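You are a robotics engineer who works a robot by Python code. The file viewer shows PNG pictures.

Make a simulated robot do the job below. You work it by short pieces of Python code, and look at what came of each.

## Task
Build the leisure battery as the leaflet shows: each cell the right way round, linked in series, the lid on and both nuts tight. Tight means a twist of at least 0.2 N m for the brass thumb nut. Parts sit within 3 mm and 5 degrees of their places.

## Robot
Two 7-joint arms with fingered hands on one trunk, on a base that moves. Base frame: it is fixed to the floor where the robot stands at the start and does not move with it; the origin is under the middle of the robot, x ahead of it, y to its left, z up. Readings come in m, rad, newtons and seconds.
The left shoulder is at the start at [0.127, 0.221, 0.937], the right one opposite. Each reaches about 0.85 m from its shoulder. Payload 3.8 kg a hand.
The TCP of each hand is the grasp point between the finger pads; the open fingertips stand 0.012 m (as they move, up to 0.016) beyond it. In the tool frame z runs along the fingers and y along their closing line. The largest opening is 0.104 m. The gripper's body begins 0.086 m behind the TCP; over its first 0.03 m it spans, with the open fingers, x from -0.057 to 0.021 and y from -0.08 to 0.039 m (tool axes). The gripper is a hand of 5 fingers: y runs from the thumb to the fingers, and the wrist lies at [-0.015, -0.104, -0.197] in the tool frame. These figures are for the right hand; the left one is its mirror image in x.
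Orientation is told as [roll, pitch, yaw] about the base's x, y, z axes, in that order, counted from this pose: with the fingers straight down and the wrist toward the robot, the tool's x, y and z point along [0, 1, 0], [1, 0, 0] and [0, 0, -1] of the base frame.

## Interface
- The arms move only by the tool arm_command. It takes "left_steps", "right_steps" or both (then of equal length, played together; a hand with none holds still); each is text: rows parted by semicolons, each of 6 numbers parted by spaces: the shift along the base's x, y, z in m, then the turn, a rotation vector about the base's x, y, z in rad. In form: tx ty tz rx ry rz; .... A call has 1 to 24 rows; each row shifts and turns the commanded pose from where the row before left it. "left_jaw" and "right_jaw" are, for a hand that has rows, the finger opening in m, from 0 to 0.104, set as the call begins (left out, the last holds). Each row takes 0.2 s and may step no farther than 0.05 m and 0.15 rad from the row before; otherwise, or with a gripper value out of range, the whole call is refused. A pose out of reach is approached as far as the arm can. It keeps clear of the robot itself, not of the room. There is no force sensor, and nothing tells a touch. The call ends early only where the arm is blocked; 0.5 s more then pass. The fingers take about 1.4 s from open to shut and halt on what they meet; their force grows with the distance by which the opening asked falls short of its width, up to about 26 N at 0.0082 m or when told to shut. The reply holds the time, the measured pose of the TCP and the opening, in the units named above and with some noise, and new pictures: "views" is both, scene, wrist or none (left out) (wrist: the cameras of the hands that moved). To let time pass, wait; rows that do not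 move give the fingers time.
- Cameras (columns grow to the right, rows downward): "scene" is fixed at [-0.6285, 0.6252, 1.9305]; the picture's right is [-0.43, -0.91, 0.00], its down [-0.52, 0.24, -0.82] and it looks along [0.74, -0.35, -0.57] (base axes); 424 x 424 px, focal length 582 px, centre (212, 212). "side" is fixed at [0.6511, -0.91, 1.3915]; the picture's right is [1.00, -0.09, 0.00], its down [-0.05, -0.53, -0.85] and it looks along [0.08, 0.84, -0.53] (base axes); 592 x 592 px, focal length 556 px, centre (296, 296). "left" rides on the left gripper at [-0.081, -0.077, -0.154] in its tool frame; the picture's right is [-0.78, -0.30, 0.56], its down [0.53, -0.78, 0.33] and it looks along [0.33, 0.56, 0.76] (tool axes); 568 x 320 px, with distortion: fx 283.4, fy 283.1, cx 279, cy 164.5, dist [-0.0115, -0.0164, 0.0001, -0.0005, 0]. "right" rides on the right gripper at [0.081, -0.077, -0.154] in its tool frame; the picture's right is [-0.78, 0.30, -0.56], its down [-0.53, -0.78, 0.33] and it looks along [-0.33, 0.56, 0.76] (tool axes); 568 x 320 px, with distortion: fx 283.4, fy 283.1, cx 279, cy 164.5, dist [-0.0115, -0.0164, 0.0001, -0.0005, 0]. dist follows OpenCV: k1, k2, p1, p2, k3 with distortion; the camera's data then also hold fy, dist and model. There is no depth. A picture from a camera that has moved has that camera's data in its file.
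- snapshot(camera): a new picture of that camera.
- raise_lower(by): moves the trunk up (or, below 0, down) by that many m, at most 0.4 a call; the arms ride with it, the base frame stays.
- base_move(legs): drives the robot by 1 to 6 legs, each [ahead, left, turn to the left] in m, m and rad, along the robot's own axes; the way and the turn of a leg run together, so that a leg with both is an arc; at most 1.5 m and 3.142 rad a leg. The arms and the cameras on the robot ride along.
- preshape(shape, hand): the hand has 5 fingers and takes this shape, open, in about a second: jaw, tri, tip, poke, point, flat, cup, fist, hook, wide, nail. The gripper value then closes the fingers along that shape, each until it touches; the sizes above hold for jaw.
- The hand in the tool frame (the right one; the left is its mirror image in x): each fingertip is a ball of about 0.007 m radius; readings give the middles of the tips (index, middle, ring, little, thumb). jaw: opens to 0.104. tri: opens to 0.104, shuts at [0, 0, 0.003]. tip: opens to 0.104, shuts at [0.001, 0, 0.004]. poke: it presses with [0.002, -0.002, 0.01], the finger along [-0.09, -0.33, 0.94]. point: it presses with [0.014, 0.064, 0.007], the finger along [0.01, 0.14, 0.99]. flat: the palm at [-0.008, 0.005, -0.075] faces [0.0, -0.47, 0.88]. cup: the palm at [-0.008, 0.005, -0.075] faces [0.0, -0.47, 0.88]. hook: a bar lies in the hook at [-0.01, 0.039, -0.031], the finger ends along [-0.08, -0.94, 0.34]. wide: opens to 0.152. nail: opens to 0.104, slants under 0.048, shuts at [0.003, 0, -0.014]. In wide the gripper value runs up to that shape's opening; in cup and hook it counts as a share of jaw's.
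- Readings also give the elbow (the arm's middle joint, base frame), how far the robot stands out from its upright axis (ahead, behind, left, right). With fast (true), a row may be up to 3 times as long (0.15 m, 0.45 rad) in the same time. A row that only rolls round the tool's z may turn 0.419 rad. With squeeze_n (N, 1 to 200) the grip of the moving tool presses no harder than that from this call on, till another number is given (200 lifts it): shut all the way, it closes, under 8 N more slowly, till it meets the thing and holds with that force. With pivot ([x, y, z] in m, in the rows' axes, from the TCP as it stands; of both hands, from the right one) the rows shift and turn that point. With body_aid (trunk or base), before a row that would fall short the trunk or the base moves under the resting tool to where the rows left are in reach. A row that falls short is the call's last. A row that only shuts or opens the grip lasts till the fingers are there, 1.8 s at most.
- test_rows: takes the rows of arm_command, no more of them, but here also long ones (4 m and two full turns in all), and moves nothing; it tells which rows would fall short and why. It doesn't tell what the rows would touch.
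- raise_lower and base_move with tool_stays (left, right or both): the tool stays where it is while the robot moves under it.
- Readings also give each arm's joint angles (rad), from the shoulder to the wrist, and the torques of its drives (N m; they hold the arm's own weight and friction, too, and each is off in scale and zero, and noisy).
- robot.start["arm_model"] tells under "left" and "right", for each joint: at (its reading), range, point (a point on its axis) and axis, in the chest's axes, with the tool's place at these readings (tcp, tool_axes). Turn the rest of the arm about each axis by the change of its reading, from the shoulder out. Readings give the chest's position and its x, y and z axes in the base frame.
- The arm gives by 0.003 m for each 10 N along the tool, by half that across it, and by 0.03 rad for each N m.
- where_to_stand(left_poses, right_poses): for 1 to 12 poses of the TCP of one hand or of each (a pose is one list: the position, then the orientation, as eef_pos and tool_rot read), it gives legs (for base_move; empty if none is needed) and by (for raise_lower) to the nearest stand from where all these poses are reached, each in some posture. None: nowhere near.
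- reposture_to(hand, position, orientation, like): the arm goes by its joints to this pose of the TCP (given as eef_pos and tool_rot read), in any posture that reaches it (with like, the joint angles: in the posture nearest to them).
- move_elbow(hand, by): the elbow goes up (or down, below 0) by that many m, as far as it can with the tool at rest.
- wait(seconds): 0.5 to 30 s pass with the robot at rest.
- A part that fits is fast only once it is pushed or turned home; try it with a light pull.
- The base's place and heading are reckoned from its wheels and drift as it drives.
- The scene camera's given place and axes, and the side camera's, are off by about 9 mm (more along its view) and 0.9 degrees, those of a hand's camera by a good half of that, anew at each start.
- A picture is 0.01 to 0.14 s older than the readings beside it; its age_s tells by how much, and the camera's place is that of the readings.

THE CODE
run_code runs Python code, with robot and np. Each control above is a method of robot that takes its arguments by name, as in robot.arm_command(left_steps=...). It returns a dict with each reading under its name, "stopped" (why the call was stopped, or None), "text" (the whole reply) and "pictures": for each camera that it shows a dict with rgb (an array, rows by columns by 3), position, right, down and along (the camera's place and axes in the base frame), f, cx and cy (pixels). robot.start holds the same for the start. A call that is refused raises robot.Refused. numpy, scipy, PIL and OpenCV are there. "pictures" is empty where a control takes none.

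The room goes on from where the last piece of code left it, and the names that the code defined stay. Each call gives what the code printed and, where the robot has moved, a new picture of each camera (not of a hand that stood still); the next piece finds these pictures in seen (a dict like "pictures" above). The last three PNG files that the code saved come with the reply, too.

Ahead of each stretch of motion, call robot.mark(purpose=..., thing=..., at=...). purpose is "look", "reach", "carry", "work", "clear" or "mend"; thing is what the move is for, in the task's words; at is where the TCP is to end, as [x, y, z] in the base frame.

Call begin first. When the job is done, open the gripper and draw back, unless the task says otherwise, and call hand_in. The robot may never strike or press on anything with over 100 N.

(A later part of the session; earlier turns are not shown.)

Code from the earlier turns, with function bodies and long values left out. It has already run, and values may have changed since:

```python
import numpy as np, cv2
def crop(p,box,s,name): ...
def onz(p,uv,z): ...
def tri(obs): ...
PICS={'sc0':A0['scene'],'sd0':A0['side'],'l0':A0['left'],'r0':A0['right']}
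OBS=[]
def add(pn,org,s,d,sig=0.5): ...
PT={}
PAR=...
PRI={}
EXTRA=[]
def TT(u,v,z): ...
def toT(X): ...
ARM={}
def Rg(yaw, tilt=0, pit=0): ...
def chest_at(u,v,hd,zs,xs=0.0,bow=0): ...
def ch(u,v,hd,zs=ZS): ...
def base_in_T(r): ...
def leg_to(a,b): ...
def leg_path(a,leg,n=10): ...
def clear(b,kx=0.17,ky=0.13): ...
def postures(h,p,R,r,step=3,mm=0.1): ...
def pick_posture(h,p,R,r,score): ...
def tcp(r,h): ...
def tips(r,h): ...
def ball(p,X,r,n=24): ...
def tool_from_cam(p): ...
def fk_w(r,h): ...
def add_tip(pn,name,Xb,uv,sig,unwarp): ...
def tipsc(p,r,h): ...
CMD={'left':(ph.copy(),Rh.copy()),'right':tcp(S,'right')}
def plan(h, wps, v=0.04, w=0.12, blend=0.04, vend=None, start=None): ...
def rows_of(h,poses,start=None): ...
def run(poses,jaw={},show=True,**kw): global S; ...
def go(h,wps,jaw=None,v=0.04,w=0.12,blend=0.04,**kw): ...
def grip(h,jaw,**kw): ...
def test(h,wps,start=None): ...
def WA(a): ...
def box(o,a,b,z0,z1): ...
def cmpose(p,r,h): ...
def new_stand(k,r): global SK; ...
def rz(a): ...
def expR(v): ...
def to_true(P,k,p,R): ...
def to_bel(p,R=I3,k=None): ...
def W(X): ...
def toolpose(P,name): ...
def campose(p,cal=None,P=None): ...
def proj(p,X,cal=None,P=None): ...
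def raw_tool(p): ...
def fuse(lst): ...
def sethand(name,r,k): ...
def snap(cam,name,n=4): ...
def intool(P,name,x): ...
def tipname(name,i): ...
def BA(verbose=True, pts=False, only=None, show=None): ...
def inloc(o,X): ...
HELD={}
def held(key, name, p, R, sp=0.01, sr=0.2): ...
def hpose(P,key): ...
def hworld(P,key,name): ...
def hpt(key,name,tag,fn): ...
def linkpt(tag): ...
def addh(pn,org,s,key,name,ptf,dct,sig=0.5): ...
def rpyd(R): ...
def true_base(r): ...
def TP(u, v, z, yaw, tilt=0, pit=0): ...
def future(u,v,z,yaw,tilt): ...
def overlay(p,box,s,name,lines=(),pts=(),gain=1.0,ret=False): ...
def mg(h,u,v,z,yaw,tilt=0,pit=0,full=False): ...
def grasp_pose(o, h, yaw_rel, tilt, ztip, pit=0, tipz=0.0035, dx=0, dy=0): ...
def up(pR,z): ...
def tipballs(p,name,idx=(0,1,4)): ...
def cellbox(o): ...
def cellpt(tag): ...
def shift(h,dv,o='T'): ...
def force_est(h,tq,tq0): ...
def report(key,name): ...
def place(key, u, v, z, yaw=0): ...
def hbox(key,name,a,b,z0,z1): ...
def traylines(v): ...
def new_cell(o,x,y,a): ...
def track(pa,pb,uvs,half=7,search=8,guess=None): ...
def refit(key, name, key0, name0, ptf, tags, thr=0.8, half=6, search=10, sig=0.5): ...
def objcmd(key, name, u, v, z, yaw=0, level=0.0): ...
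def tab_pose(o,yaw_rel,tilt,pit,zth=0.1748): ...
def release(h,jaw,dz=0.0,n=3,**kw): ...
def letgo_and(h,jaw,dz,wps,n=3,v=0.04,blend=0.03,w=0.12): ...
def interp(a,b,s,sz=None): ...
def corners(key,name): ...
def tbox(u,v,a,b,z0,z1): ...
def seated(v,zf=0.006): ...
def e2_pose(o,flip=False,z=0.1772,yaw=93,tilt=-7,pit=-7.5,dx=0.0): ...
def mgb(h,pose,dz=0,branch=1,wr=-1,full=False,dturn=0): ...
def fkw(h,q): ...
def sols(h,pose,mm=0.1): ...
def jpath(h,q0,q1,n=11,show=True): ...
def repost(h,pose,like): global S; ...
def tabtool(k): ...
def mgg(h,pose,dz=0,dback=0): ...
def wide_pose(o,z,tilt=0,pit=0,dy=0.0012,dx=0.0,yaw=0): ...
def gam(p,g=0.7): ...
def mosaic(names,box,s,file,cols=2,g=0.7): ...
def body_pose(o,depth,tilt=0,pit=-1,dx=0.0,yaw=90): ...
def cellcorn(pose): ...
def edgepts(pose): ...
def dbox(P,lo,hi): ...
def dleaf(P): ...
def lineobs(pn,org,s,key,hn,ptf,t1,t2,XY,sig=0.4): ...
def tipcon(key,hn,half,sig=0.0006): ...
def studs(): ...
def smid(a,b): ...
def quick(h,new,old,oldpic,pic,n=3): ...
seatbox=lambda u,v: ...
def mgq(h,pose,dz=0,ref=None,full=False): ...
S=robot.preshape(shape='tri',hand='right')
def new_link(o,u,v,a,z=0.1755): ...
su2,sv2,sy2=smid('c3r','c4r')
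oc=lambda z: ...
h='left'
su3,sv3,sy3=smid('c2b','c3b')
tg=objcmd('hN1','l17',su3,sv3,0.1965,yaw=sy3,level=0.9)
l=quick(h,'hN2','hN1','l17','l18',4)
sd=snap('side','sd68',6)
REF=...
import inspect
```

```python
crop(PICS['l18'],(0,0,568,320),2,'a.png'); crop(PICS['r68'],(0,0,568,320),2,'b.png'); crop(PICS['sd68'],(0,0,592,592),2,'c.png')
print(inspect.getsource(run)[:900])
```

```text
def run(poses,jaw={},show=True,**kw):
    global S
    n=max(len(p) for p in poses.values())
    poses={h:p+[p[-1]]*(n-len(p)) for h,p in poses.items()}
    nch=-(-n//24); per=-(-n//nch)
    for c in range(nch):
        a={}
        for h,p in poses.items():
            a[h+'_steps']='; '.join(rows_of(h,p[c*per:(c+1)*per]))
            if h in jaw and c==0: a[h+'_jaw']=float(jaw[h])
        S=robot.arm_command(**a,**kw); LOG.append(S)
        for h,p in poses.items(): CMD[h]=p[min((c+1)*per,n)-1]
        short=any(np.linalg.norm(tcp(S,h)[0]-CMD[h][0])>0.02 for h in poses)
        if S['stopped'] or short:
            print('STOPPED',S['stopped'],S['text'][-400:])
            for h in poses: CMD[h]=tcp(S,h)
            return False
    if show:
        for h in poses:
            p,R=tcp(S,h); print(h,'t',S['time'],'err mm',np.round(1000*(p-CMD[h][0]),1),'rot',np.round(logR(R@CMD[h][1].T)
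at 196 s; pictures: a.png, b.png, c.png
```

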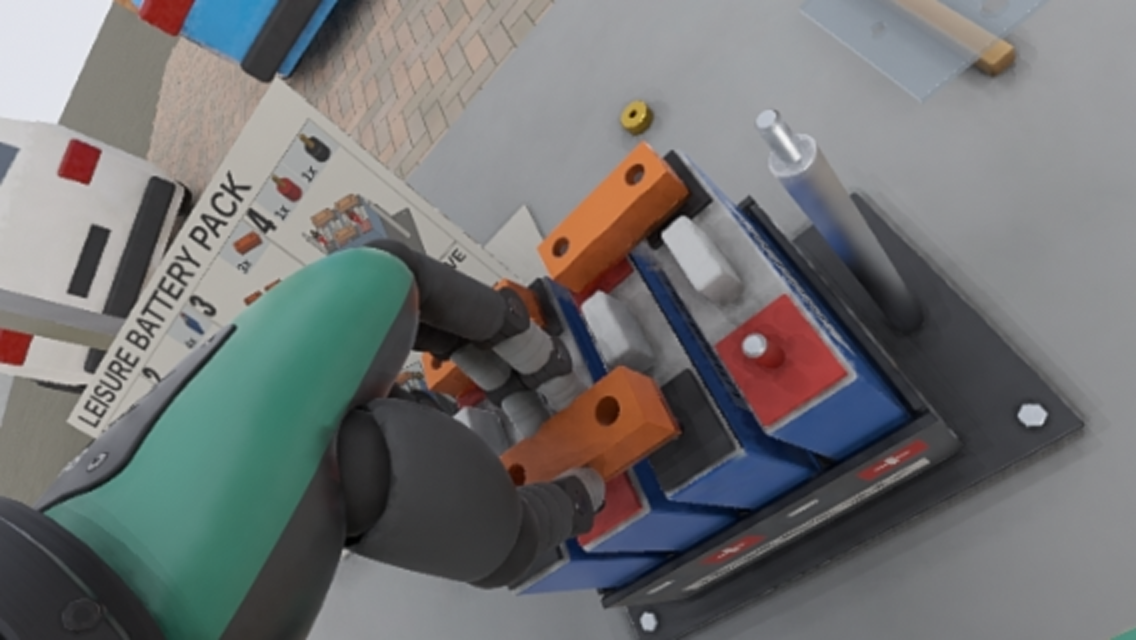

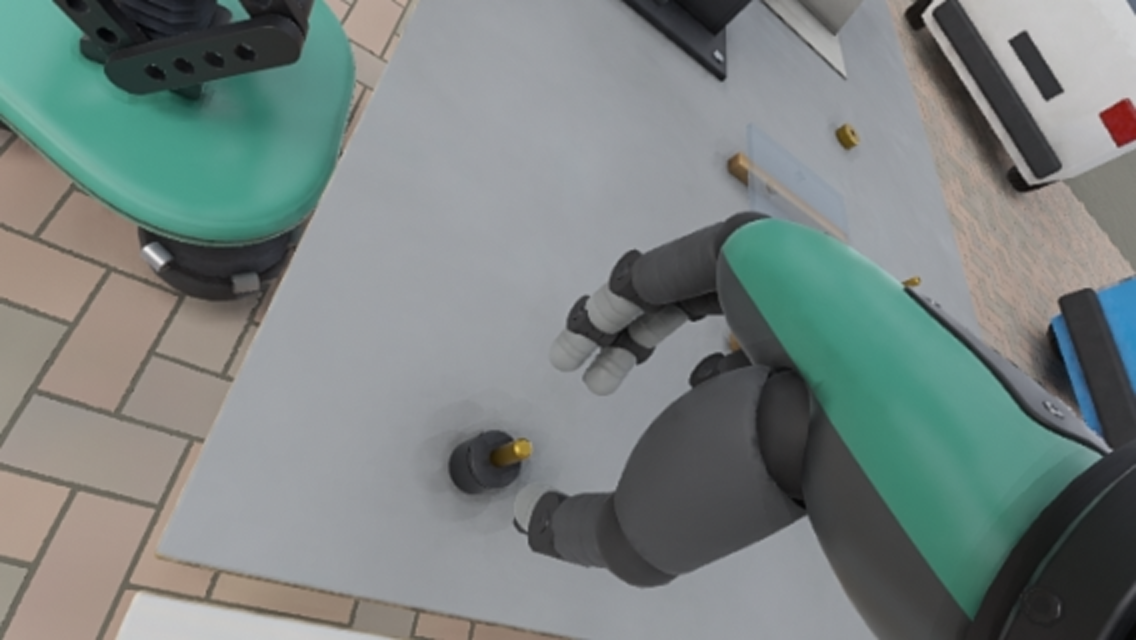

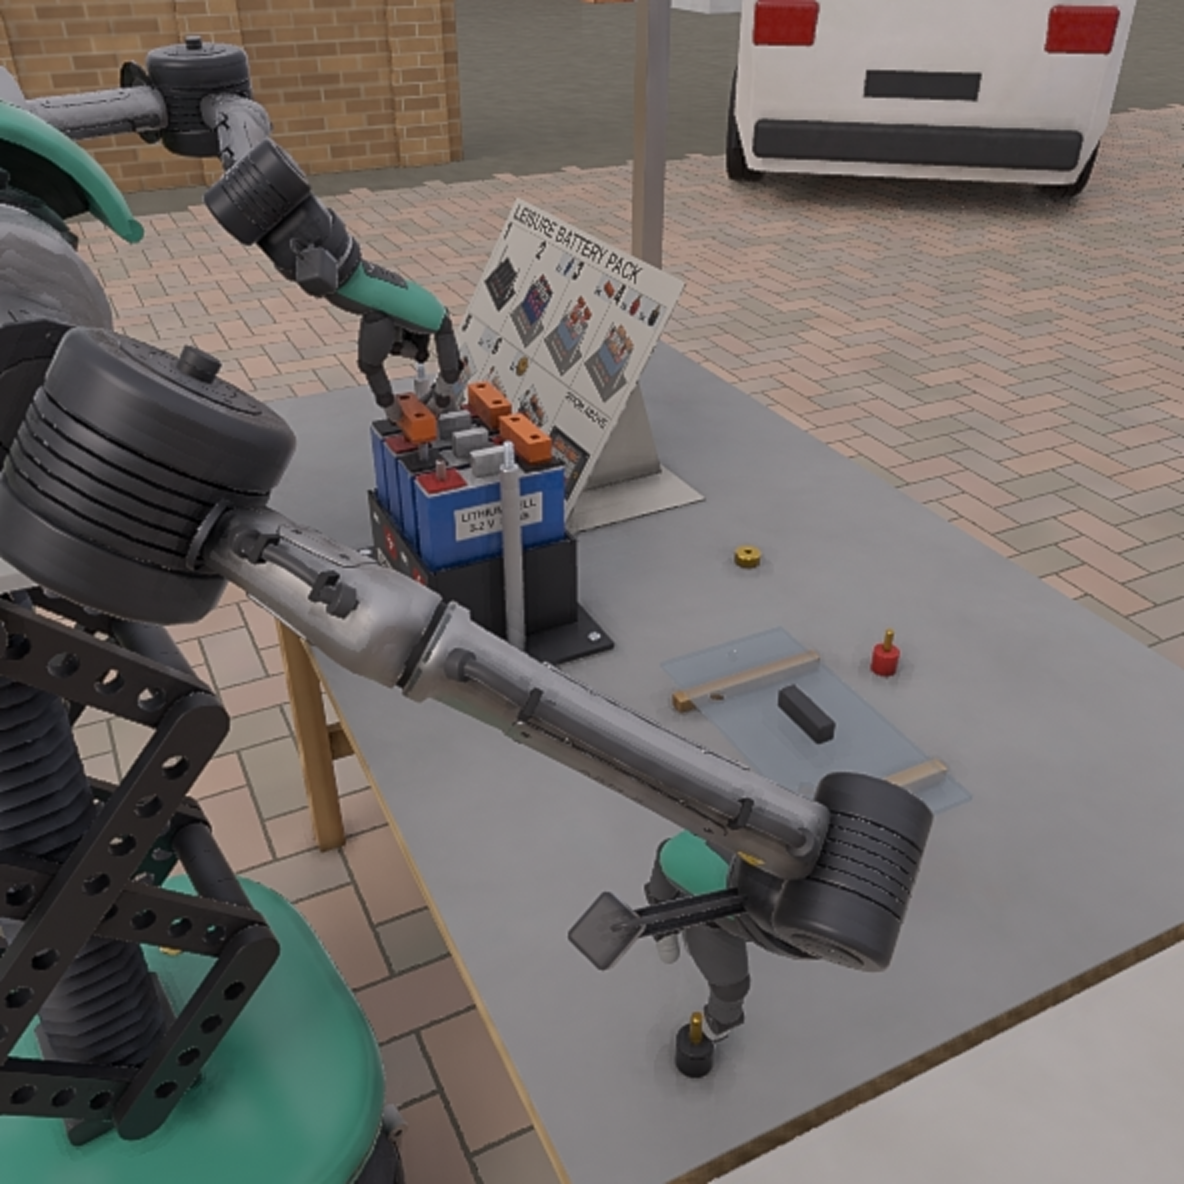

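```python
crop(gam(PICS['r68'],0.6),(215,200,285,260),14,'a.png'); crop(gam(PICS['sd68'],0.6),(325,495,375,545),18,'b.png')
print(toT(PT['capK']),toT(PT['capR']), [ (o[0],o[1]) for o in OBS if o[1] in('capK','capR')])
print(S['right_fingertips'],S['left_fingertips'])
```

```text
[-0.0691 -0.5512  0.0421] [ 0.2979 -0.2779  0.042 ] [('l0', 'capR'), ('r0', 'capK'), ('sd0', 'capR'), ('sd0', 'capK'), ('sc0', 'capR'), ('sc0', 'capK'), ('l1', 'capR'), ('r1', 'capR'), ('r1', 'capK'), ('l2', 'capK'), ('r6', 'capR')]
[[0.0089, 0.028, 0.0047], [-0.0089, 0.0271, 0.004], [-0.0253, -0.008, -0.0546], [-0.036, -0.008, -0.063], [0.0, -0.0278, 0.003]] [[-0.0082, 0.0143, 0.0042], [0.0082, 0.0151, 0.0038], [0.0257, -0.0045, -0.0657], [0.0363, -0.0057, -0.0711], [0.0, -0.0157, 0.0025]]
at 196 s; pictures: a.png, b.png
```

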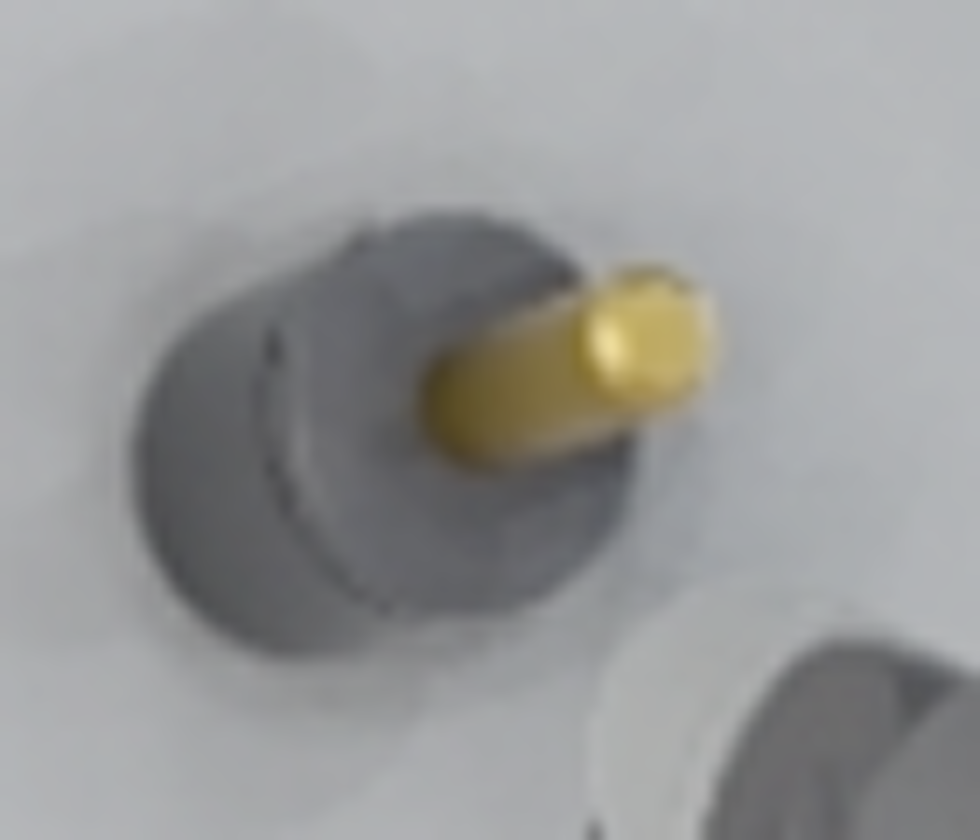

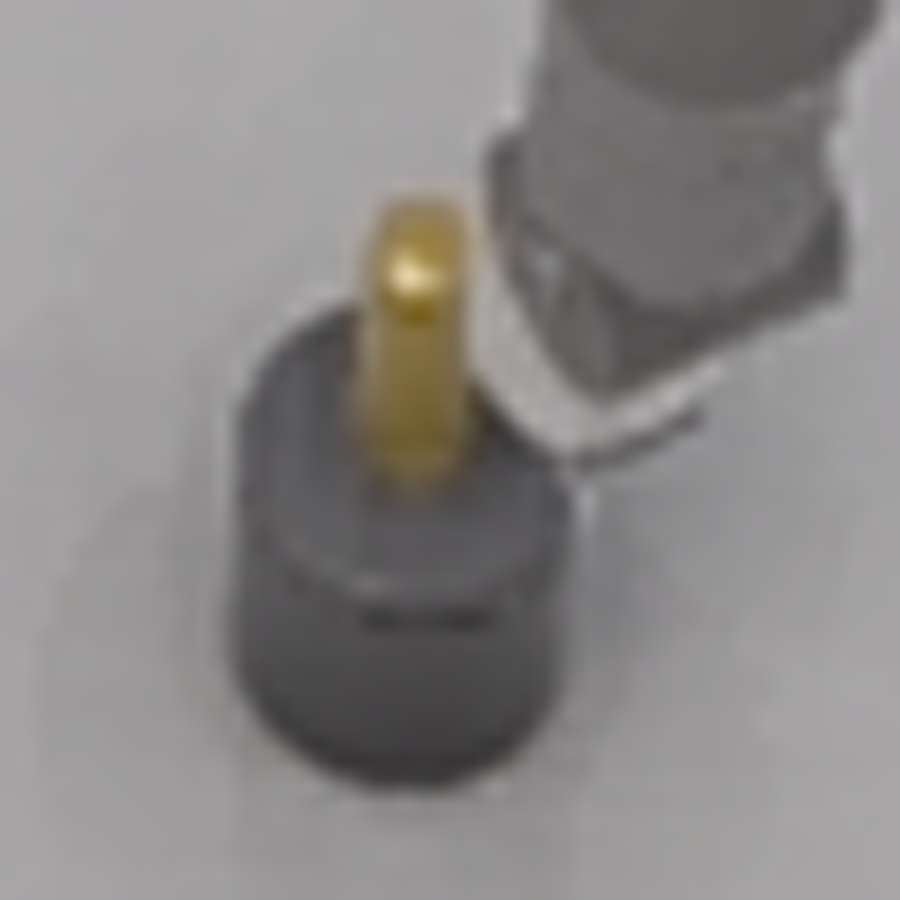

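```python
add('r68',(215,200),14,{'capK':(650,338)},0.4); add('sd68',(325,495),18,{'capK':(418,238)},0.5)
for pn in('r68','sd68'):
    o=[o for o in OBS if o[0]==pn and o[1]=='capK'][0]
    print(pn,toT(onz(PICS[pn],o[2],TT(0,0,0.042)[2])))
print(toT(tri([(PICS[o[0]],o[2]) for o in OBS if o[1]=='capK' and o[0] in('r68','sd68')])))
def circ(c,R,r,n=32):
    return [np.array(c)+R@np.array([r*np.cos(a),r*np.sin(a),0]) for a in np.linspace(0,2*np.pi,n+1)]
def caplines(p,R=np.eye(3),rb=0.012,hb=0.021,rs=0.0037,hs=0.042):
    return [circ(p,R,rb),circ(p+R@[0,0,hb],R,rb),circ(p+R@[0,0,hb],R,rs),circ(p+R@[0,0,hs],R,rs)]
o=[o for o in OBS if o[0]=='r68' and o[1]=='capK'][0]
ck=onz(PICS['r68'],o[2],TT(0,0,0.042)[2])-[0,0,0.042]
overlay(PICS['r68'],(215,200,285,260),14,'a.png',lines=caplines(ck),gain=1.4)
overlay(PICS['sd68'],(325,495,375,545),18,'b.png',lines=caplines(ck),gain=1.4)
```

```text
r68 [-0.0697 -0.5519  0.042 ]
sd68 [-0.0693 -0.5509  0.042 ]
[-0.0707 -0.5526  0.0445]
at 196 s; pictures: a.png, b.png
```

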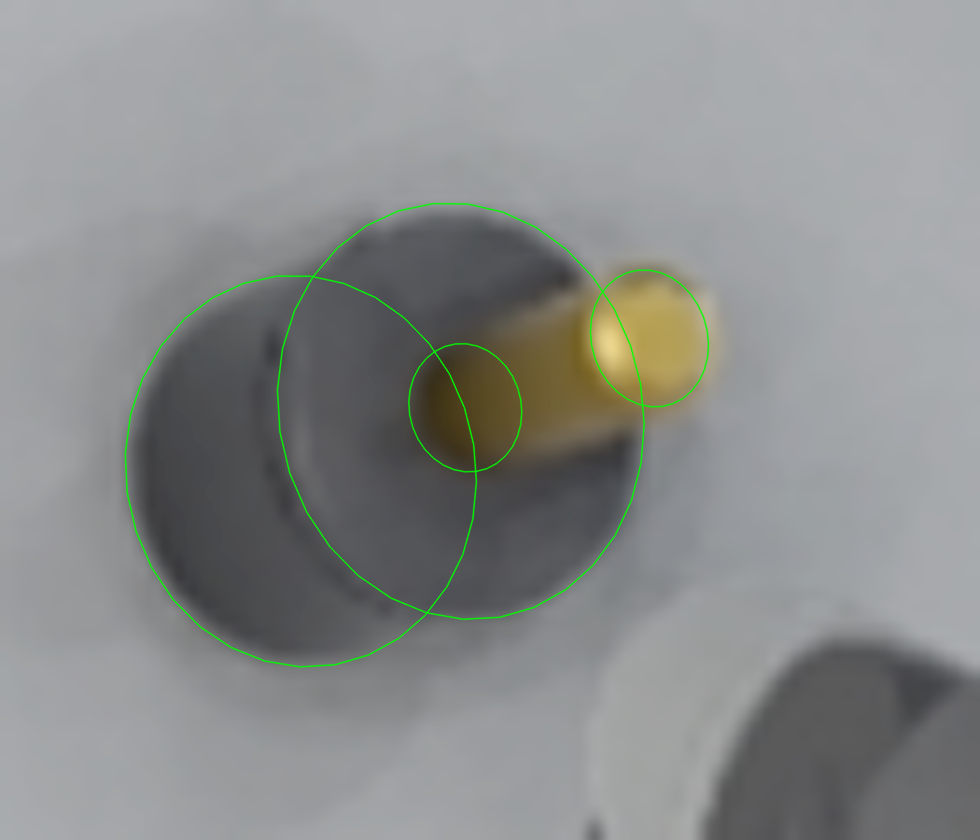

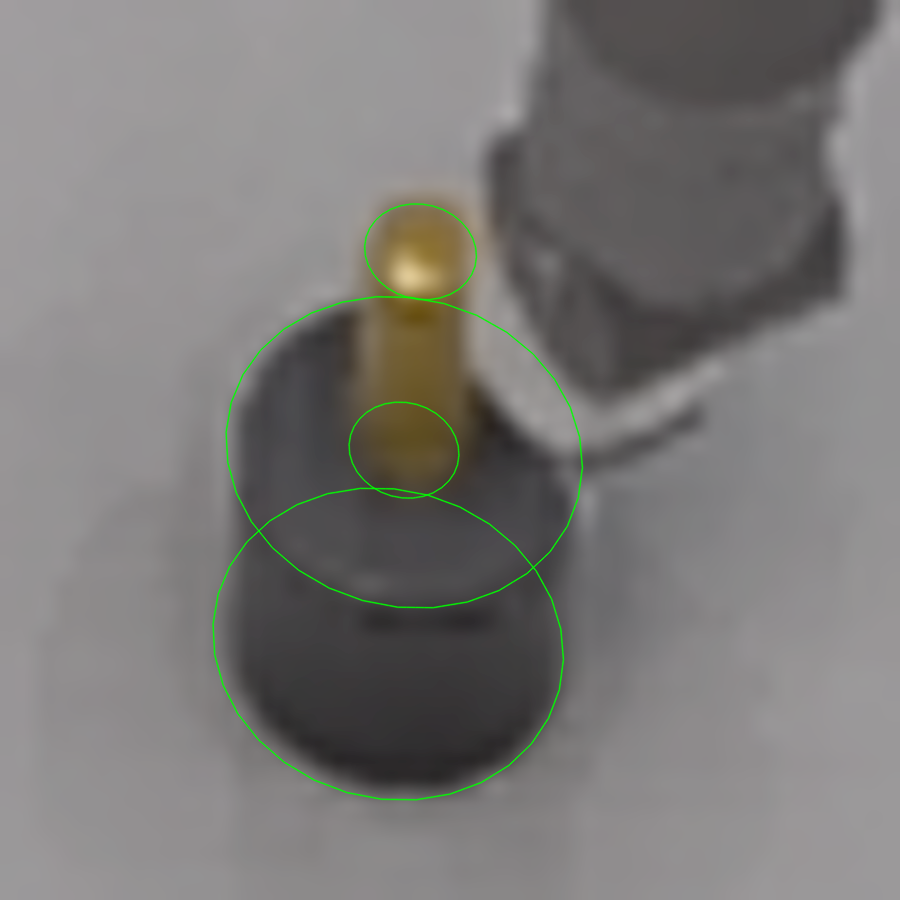

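```python
h='left'
oc=lambda z: objcmd('hN2','l18',su3,sv3,z,yaw=sy3,level=0)
tq0=np.array(S['left_joint torques'])
robot.mark(purpose='carry',thing='third link (cells 2-3)',at=list(map(float,oc(0.174)[0])))
zs=[.195,.1935,.1915,.189,.186,.183,.180,.177,.175,.174]
test(h,[oc(z) for z in zs])
run({h:[oc(z) for z in zs]})
print(force_est(h,S['left_joint torques'],tq0))
quick(h,'hN3','hN2','l18','l19'); snap('side','sd69',3)
report('hN3','l19')
crop(gam(PICS['l19'],0.7),(200,130,440,310),5,'a.png'); crop(gam(PICS['sd69'],0.7),(170,160,310,280),8,'b.png')
```

```text
every row is in reach
left fingertips at the last pose, as now bent (base frame): [[0.582, 0.026, 0.971], [0.576, 0.042, 0.973], [0.555, 0.043, 1.044], [0.549, 0.053, 1.051], [0.55, 0.024, 0.973]]
left t 198.2 err mm [ 2.3 -0.2  1. ] rot [-0.002 -0.002 -0.001] w 0.016 q [1.665, 0.169, -1.677, 2.044, 0.888, -1.648, 1.649] elb [0.3623, 0.2982, 1.2087] tq [16.21, 2.19, 4.18, -0.45, -0.44, -0.17, -0.12]
(np.float64(-4.58390401244651), array([ 1.4607,  1.015 , -5.3144]))
obj in T [-0.0447 -0.      0.1758] rpy in T [-0.22    0.2707 89.4722]
tips in obj
 [[-0.0085 -0.0136  0.0161]
 [ 0.0089 -0.0135  0.0187]
 [ 0.001   0.0171  0.0181]]
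at 198 s; pictures: scene, left, side, a.png, b.png
```

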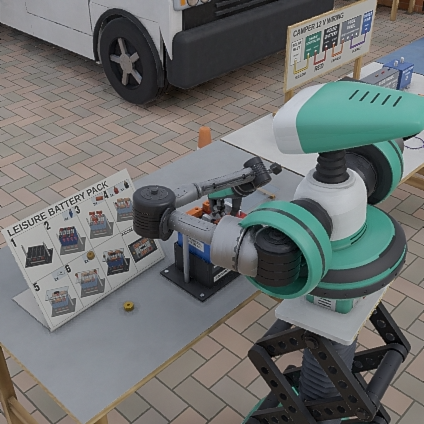

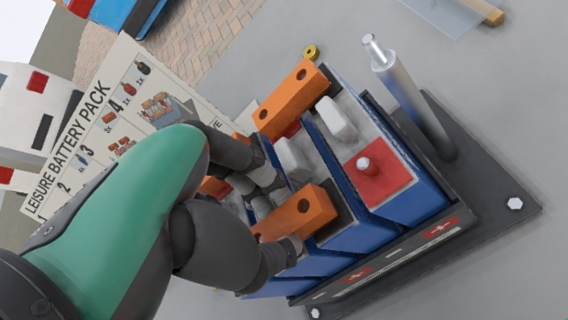

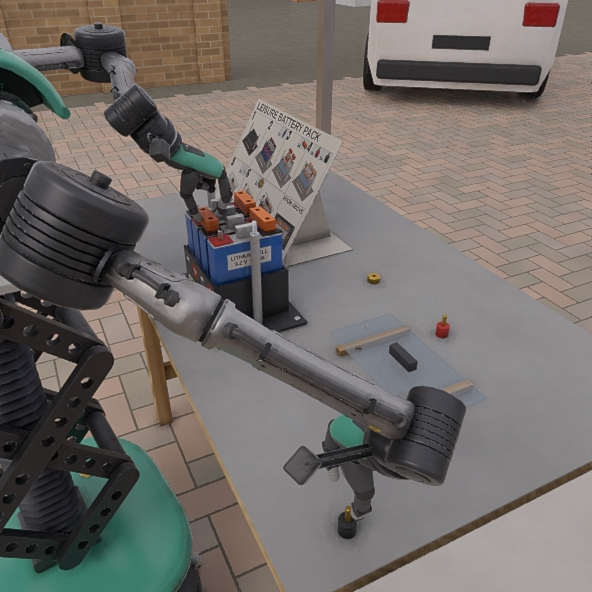

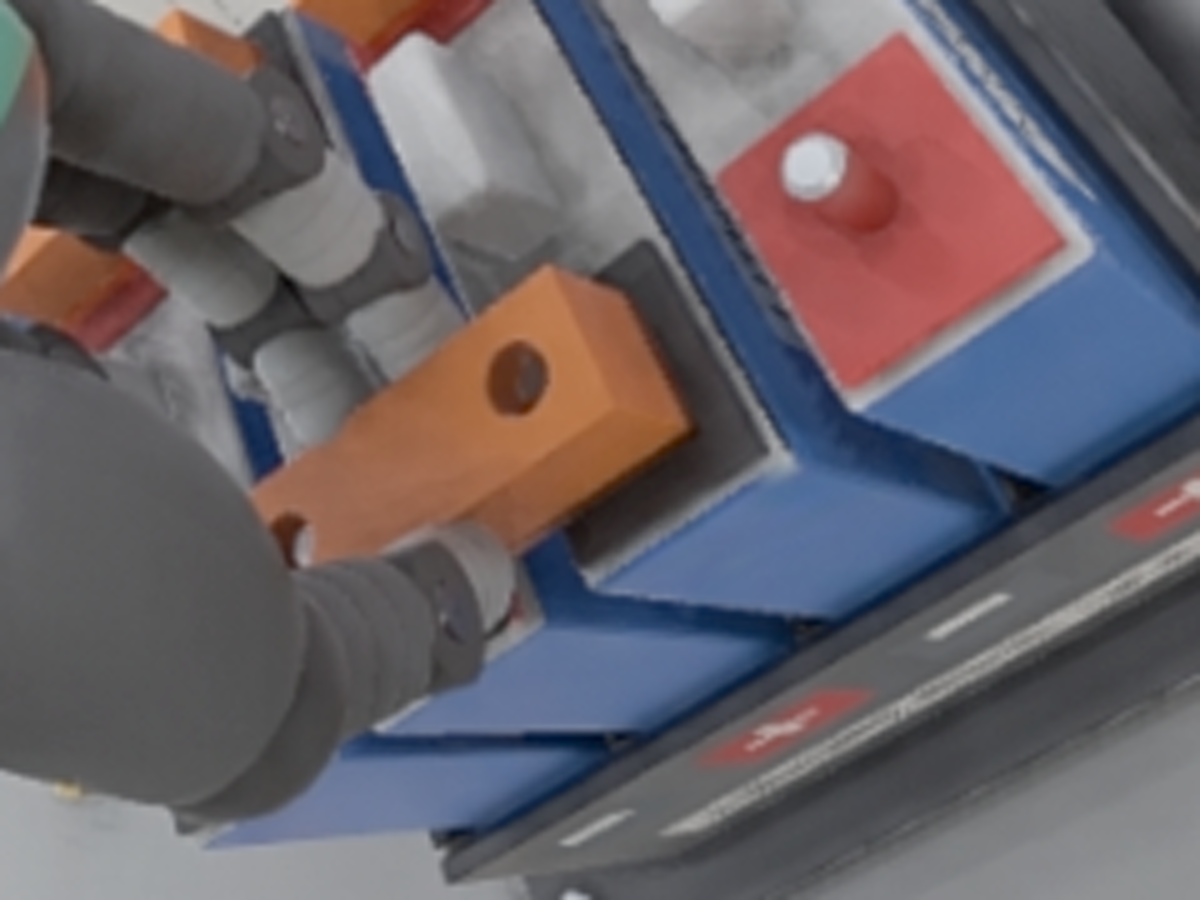

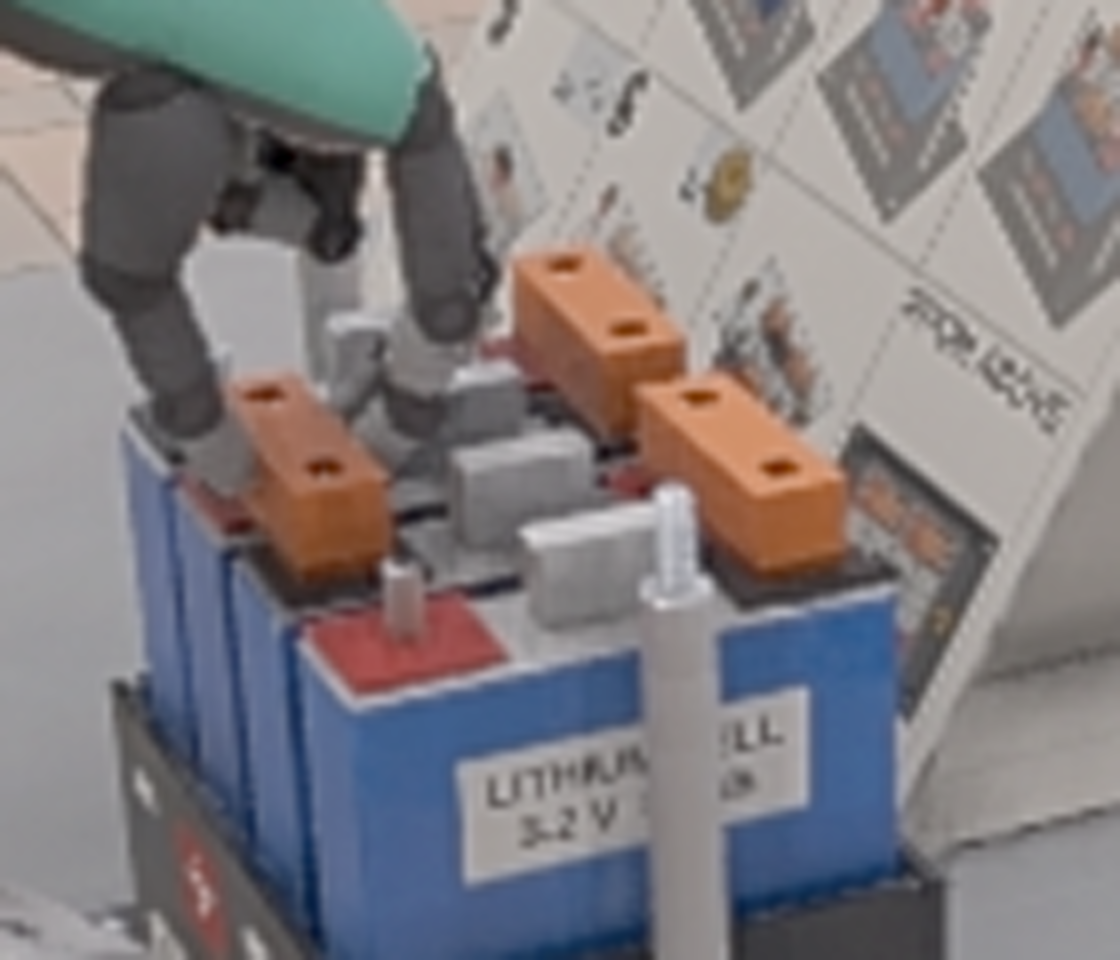

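```python
print({k:round(v,4) for k,v in PAR.items() if not any(c in k for c in '#@')})
for name,(u,v,z) in {'c1b':(-0.0452,0.0677,0.195),'c4b':(-0.0447,-0.0656,0.195),'lid':(0,0,0.22),'capK':(-0.07,-0.552,0.018),'capR':(0.298,-0.278,0.018),'lidpick':(0.169,-0.328,0.03),'nutB':(0.2926,-0.0568,0.012),'postR':(0,-0.112,0.215)}.items():
    print(name)
    for dz in(0,0.08):
        print('  dz',dz,{y:mgq('right',TP(u,v,z,y),dz) for y in range(-45,181,15)})
```

```text
{'zt': np.float64(0.7806), 'cl': np.float64(0.0643), 'cw': np.float64(0.0173), 'ch': np.float64(0.1631), 'sh': np.float64(0.1842), 'ss': np.float64(0.0451), 'tl': np.float64(0.016), 'tw': np.float64(0.0051), 'th': np.float64(0.1851), 'A_x': np.float64(0.8192), 'A_y': np.float64(0.1486), 'A_a': np.float64(0.2738), 'B_x': np.float64(0.8074), 'B_y': np.float64(0.0485), 'B_a': np.float64(3.5186), 'C_x': np.float64(0.697), 'C_y': np.float64(-0.1873), 'C_a': np.float64(0.3771), 'D_x': np.float64(0.7675), 'D_y': np.float64(-0.3718), 'D_a': np.float64(1.8384), 'T_x': np.float64(0.6104), 'T_y': np.float64(0.0422), 'T_a': np.float64(0.377), 'bu': np.float64(0.075), 'bv': np.float64(0.1251), 'bz': np.float64(0.0093), 'pv': np.float64(0.1122), 'pz': np.float64(0.219), 'sz': np.float64(0.1973), 'S1_x': np.float64(-0.0025), 'S1_y': np.float64(0.0006), 'S1_a': np.float64(-0.0112), 'S1_z': np.float64(0.0003), 'll': np.float64(0.0326), 'lw': np.float64(0.0108), 'lh': np.float64(0.021), 'ls': np.float64(0.0219), 'L1_x': np.float64(0.4382), 'L1_y': np.float64(0.2525), 'L1_a': np.float64(1.662), 'L2_x': np.float64(1.1036), 'L2_y': np.float64(0.0416), 'L2_a': np.float64(0.9664), 'L3_x': np.float64(0.9641), 'L3_y': np.float64(-0.398), 'L3_a': np.float64(1.6906), 'S2_x': np.float64(-0.0021), 'S2_y': np.float64(0.0018), 'S2_a': np.float64(0.0011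), 'S2_z': np.float64(0.0002), 'K_x': np.float64(0.8896), 'K_y': np.float64(-0.2021), 'K_a': np.float64(0.3784), 'ku': np.float64(0.0658), 'kv': np.float64(0.129), 'kz': np.float64(0.0174), 'kp': np.float64(0.1119), 'ktu': np.float64(0.0448), 'ktv': np.float64(0.0665), 'lx': np.float64(0.0419), 'lz0': np.float64(0.1137), 'lz1': np.float64(0.1436), 'px0': np.float64(0.0276), 'px1': np.float64(0.0626), 'py': np.float64(0.0152), 'pdz': np.float64(0.1672), 'E_x': np.float64(0.7453), 'E_y': np.float64(-0.1696), 'E_a': np.float64(1.4165), 'F_x': np.float64(0.7745), 'F_y': np.float64(-0.3811), 'F_a': np.float64(5.2481), 'zf': np.float64(0.0074), 'c1_x': np.float64(0.5857), 'c1_y': np.float64(0.1044), 'c1_a': np.float64(0.3608), 'c2_x': np.float64(0.602), 'c2_y': np.float64(0.0632), 'c2_a': np.float64(0.3813), 'c3_x': np.float64(0.6178), 'c3_y': np.float64(0.0223), 'c3_a': np.float64(0.3735), 'c4_x': np.float64(0.635), 'c4_y': np.float64(-0.0188), 'c4_a': np.float64(0.3724), 'P1_x': np.float64(0.6357), 'P1_y': np.float64(0.0998), 'P1_a': np.float64(1.923), 'P1_z': np.float64(0.177), 'P2_x': np.float64(0.6673), 'P2_y': np.float64(0.0175), 'P2_a': np.float64(1.9636), 'P2_z': np.float64(0.1771)}
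c1b
  dz 0 {-45: 0.34, -30: 0.38, -15: 0.29, 0: 0.21, 15: 0.16, 30: 0.14, 45: 0.15, 60: 0.2, 75: 0.28, 90: 0.38, 105: 0.49, 120: 0.6, 135: 0.71, 150: 0.63, 165: 0.53, 180: 0.47}
  dz 0.08 {-45: 0.26, -30: 0.41, -15: 0.35, 0: 0.28, 15: 0.23, 30: 0.21, 45: 0.23, 60: 0.27, 75: 0.35, 90: 0.44, 105: 0.55, 120: 0.66, 135: 0.77, 150: 0.74, 165: 0.65, 180: 0.56}
c4b
  dz 0 {-45: 0.12, -30: 0.03, -15: -0.04, 0: -0.08, 15: -0.09, 30: -0.07, 45: -0.01, 60: 0.07, 75: 0.17, 90: 0.27, 105: 0.37, 120: 0.47, 135: 0.55, 150: 0.58, 165: 0.51, 180: 0.44}
  dz 0.08 {-45: 0.2, -30: 0.11, -15: 0.05, 0: 0.0, 15: -0.01, 30: 0.02, 45: 0.07, 60: 0.15, 75: 0.24, 90: 0.34, 105: 0.44, 120: 0.53, 135: 0.62, 150: 0.68, 165: 0.57, 180: 0.52}
lid
  dz 0 {-45: 0.41, -30: 0.3, -15: 0.22, 0: 0.16, 15: 0.14, 30: 0.15, 45: 0.19, 60: 0.26, 75: 0.36, 90: 0.46, 105: 0.58, 120: 0.69, 135: 0.63, 150: 0.52, 165: 0.45, 180: 0.38}
  dz 0.08 {-45: 0.39, -30: 0.35, -15: 0.27, 0: 0.21, 15: 0.19, 30: 0.2, 45: 0.24, 60: 0.31, 75: 0.4, 90: 0.51, 105: 0.62, 120: 0.73, 135: 0.74, 150: 0.63, 165: 0.55, 180: 0.47}
capK
  dz 0 {-45: 0.66, -30: 0.64, -15: 0.64, 0: 0.66, 15: 0.63, 30: 0.57, 45: 0.37, 60: 0.18, 75: 0.58, 90: 0.48, 105: 0.39, 120: 0.24, 135: 0.08, 150: -0.07, 165: 0.0, 180: 0.1}
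  dz 0.08 {-45: 0.76, -30: 0.58, -15: 0.23, 0: 0.63, 15: 0.4, 30: 0.5, 45: 0.79, 60: 0.63, 75: 0.25, 90: -9, 105: -9, 120: -9, 135: -9, 150: -9, 165: 0.2, 180: 0.23}
capR
  dz 0 {-45: 0.65, -30: 0.77, -15: 0.8, 0: 0.75, 15: 0.59, 30: -9, 45: -9, 60: -9, 75: -9, 90: -9, 105: -9, 120: -9, 135: -9, 150: -9, 165: -9, 180: -9}
  dz 0.08 {-45: -9, -30: -9, -15: -9, 0: -9, 15: -9, 30: -9, 45: -9, 60: -9, 75: -9, 90: -9, 105: -9, 120: -9, 135: -9, 150: -9, 165: -9, 180: -9}
lidpick
  dz 0 {-45: 0.89, -30: 0.94, -15: 0.94, 0: 0.99, 15: 1.07, 30: 1.2, 45: 1.09, 60: 0.92, 75: 0.67, 90: -9, 105: -9, 120: -9, 135: -9, 150: -9, 165: -9, 180: -9}
  dz 0.08 {-45: 1.0, -30: 1.15, -15: 1.15, 0: 1.2, 15: 1.19, 30: 1.05, 45: 0.86, 60: 0.57, 75: -9, 90: -9, 105: -9, 120: -9, 135: -9, 150: -9, 165: -9, 180: -9}
nutB
  dz 0 {-45: -9, -30: 0.58, -15: 0.73, 0: 0.8, 15: 0.77, 30: 0.65, 45: 0.3, 60: -9, 75: -9, 90: -9, 105: -9, 120: -9, 135: -9, 150: -9, 165: -9, 180: -9}
  dz 0.08 {-45: -9, -30: -9, -15: -9, 0: -9, 15: -9, 30: -9, 45: -9, 60: -9, 75: -9, 90: -9, 105: -9, 120: -9, 135: -9, 150: -9, 165: -9, 180: -9}
postR
  dz 0 {-45: 0.17, -30: 0.09, -15: 0.03, 0: 0.01, 15: 0.02, 30: 0.07, 45: 0.14, 60: 0.23, 75: 0.34, 90: 0.44, 105: 0.55, 120: 0.65, 135: 0.55, 150: 0.48, 165: 0.39, 180: 0.34}
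  dz 0.08 {-45: 0.22, -30: 0.14, -15: 0.09, 0: 0.07, 15: 0.08, 30: 0.12, 45: 0.19, 60: 0.28, 75: 0.38, 90: 0.49, 105: 0.59, 120: 0.69, 135: 0.66, 150: 0.56, 165: 0.49, 180: 0.42}
at 198 s; pictures: none, as the robot has not moved
```

```python
def vcam(h,pose):
    sg=-1 if h=='left' else 1
    c=np.array([0.081*sg,-0.077,-0.154]); r=np.array([-0.78,0.30*sg,-0.56*sg]); dn=np.array([-0.53*sg,-0.78,0.33]); al=np.array([-0.33*sg,0.56,0.76])
    p,R=pose; return p+R@c,np.c_[R@r,R@dn,R@al]
def vproj(h,pose,ptsT):
    t,R=vcam(h,pose); out=[]
    for x in ptsT:
        q=(to_bel(TT(*x))[0]-t)@R; out.append((int(279+283*q[0]/q[2]),int(164.5+283*q[1]/q[2])))
    return out
tg=[(0,0.112,0.219),(-0.045,0.0677,0.19),(0,-0.112,0.219),(-0.045,-0.0656,0.19),(0.0444,0.2972,0.01)]
for u,v,z,y in [(0,0.25,0.24,-15),(0,0.25,0.24,-30),(0.0,0.25,0.22,-45),(0.02,0.26,0.22,-45),(0.02,0.26,0.22,-30),(0.03,0.27,0.2,-45),(0.03,0.27,0.2,-60),(0.03,0.27,0.24,-60)]:
    P=TP(u,v,z,y); print((u,v,z,y),mgq('left',P),vproj('left',P,tg),np.round(toT(vcam('left',P)[0]),3))
for name,(u,v,z) in {'nutA':(0.0444,0.2972,0.012),'postL':(0,0.112,0.215)}.items():
    print(name,{y:mgq('left',TP(u,v,z,y)) for y in range(-210,136,15)})
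print('postR',{y:mgq('right',TP(0,-0.112,0.215,y)) for y in range(-135,271,15)})
print(ARM['left']['lim'],ARM['right']['lim'])
```

```text
(0, 0.25, 0.24, -15) 0.27 [(445, 72), (576, 74), (797, -275), (804, -129), (332, 246)] [-0.097  0.194  0.394]
(0, 0.25, 0.24, -30) 0.33 [(396, 57), (501, 39), (563, -211), (604, -126), (333, 259)] [-0.109  0.221  0.394]
(0.0, 0.25, 0.22, -45) 0.42 [(342, 38), (430, 7), (420, -181), (471, -128), (331, 271)] [-0.113  0.25   0.374]
(0.02, 0.26, 0.22, -45) 0.51 [(372, 23), (465, -9), (449, -204), (504, -150), (347, 270)] [-0.093  0.26   0.374]
(0.02, 0.26, 0.22, -30) 0.42 [(427, 28), (551, 6), (621, -284), (672, -187), (343, 261)] [-0.089  0.231  0.374]
(0.03, 0.27, 0.2, -45) 0.56 [(382, -14), (485, -50), (465, -256), (526, -200), (351, 264)] [-0.083  0.27   0.354]
(0.03, 0.27, 0.2, -60) 0.68 [(326, -4), (401, -42), (344, -175), (400, -145), (356, 269)] [-0.08   0.299  0.354]
(0.03, 0.27, 0.24, -60) 0.67 [(347, 32), (412, -1), (358, -130), (409, -99), (367, 271)] [-0.08   0.299  0.394]
nutA {-210: -0.01, -195: -0.03, -180: 0.13, -165: 0.29, -150: 0.41, -135: 0.51, -120: 0.62, -105: 0.73, -90: 0.86, -75: 1.01, -60: 1.02, -45: 0.89, -30: 0.79, -15: 0.71, 0: 0.67, 15: 0.66, 30: 0.68, 45: 0.65, 60: 0.57, 75: 0.49, 90: 0.4, 105: 0.3, 120: 0.18, 135: 0.07}
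postL {-210: 0.18, -195: 0.26, -180: 0.29, -165: 0.35, -150: 0.43, -135: 0.54, -120: 0.65, -105: 0.77, -90: 0.73, -75: 0.61, -60: 0.5, -45: 0.41, -30: 0.35, -15: 0.33, 0: 0.34, 15: 0.38, 30: 0.45, 45: 0.5, 60: 0.45, 75: 0.38, 90: 0.28, 105: 0.19, 120: 0.08, 135: 0.07}
postR {-135: 0.17, -120: 0.05, -105: 0.02, -90: 0.11, -75: 0.24, -60: 0.26, -45: 0.17, -30: 0.09, -15: 0.03, 0: 0.01, 15: 0.02, 30: 0.07, 45: 0.14, 60: 0.23, 75: 0.34, 90: 0.44, 105: 0.55, 120: 0.65, 135: 0.55, 150: 0.48, 165: 0.39, 180: 0.34, 195: 0.28, 210: 0.25, 225: 0.17, 240: 0.05, 255: 0.02, 270: 0.11}
[[-1.1519  2.9671]
 [-0.4014  2.5656]
 [-2.5656  2.5656]
 [ 0.0349  2.5133]
 [-2.8623  2.8623]
 [-2.0071  2.0071]
 [-3.002   3.002 ]] [[-1.1519  2.9671]
 [-0.4014  2.5656]
 [-2.5656  2.5656]
 [ 0.0349  2.5133]
 [-2.8623  2.8623]
 [-2.0071  2.0071]
 [-3.002   3.002 ]]
at 198 s; pictures: none, as the robot has not moved
```

```python
ckT=toT(ck); print(ckT)
def cap_grasp(u,v,yaw,ztip=0.0155,pit=-1,tilt=0):
    R=rz(PAR['T_a'])@Rg(yaw,tilt,pit)
    return to_bel(TT(u,v,ztip)-R@np.array([0,0.001,0.0035]),R)
gK=cap_grasp(ckT[0],ckT[1],80)
# correct for the present tracking offset of the right hand
pr,Rr=PICS['r68']['T']; print('offset now',np.round(1000*(pr-CMD['right'][0]),1))
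cL=CMD['left']
wl=[(cL[0]+[0,0,0.035],cL[1]),TP(-0.035,0.03,0.262,-3),TP(-0.005,0.16,0.268,-18),TP(0,0.25,0.24,-30)]
test('left',wl); test('right',[gK])
pl=[cL,cL]+plan('left',wl,v=0.04,blend=0.025)
prr=plan('right',[gK],v=0.015)
print(len(pl),len(prr))
robot.mark(purpose='clear',thing='third link (left hand); the right hand reaches for the black cap',at=list(map(float,wl[-1][0])))
run({'left':pl,'right':prr},{'left':0.029})
snap('right','r69',3); snap('left','l20',3); snap('side','sd70',3)
overlay(PICS['r69'],(220,140,360,280),7,'a.png',lines=caplines(ck,rb=0.0115),gain=1.4)
crop(gam(PICS['l20'],0.8),(284,0,568,200),4,'b.png'); crop(gam(PICS['sd70'],0.7),(170,160,310,280),8,'c.png')
```

```text
[-0.0697 -0.5519  0.    ]
offset now [-0.7 -1.2  0.3]
every row is in reach
left fingertips at the last pose, as now bent (base frame): [[0.53, 0.267, 1.016], [0.531, 0.284, 1.016], [0.516, 0.302, 1.086], [0.516, 0.315, 1.091], [0.499, 0.28, 1.017]]
every row is in reach
right fingertips at the last pose, as now bent (base frame): [[0.733, -0.469, 0.795], [0.751, -0.466, 0.796], [0.773, -0.497, 0.854], [0.784, -0.496, 0.861], [0.753, -0.522, 0.796]]
12 6
left t 200.9 err mm [ 3.3  2.4 -0.3] rot [-0.002 -0.003  0.004] w 0.0307 q [1.583, 1.19, -1.454, 2.171, 1.361, -1.011, 0.365] elb [0.1096, 0.4247, 1.1988] tq [15.98, 1.48, 5.9, 0.38, -0.32, 0.88, -0.02]
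right t 200.9 err mm [1.7 1.8 1.2] rot [-0.001  0.002  0.001] w 0.0396 q [1.077, 1.468, -1.847, 0.77, 2.773, -1.401, -2.356] elb [0.5308, -0.4737, 1.1679] tq [5.25, 7.25, 5.33, -2.71, 0.79, -0.54, -0.01]
at 201 s; pictures: scene, right, left, side, a.png, b.png, c.png
```

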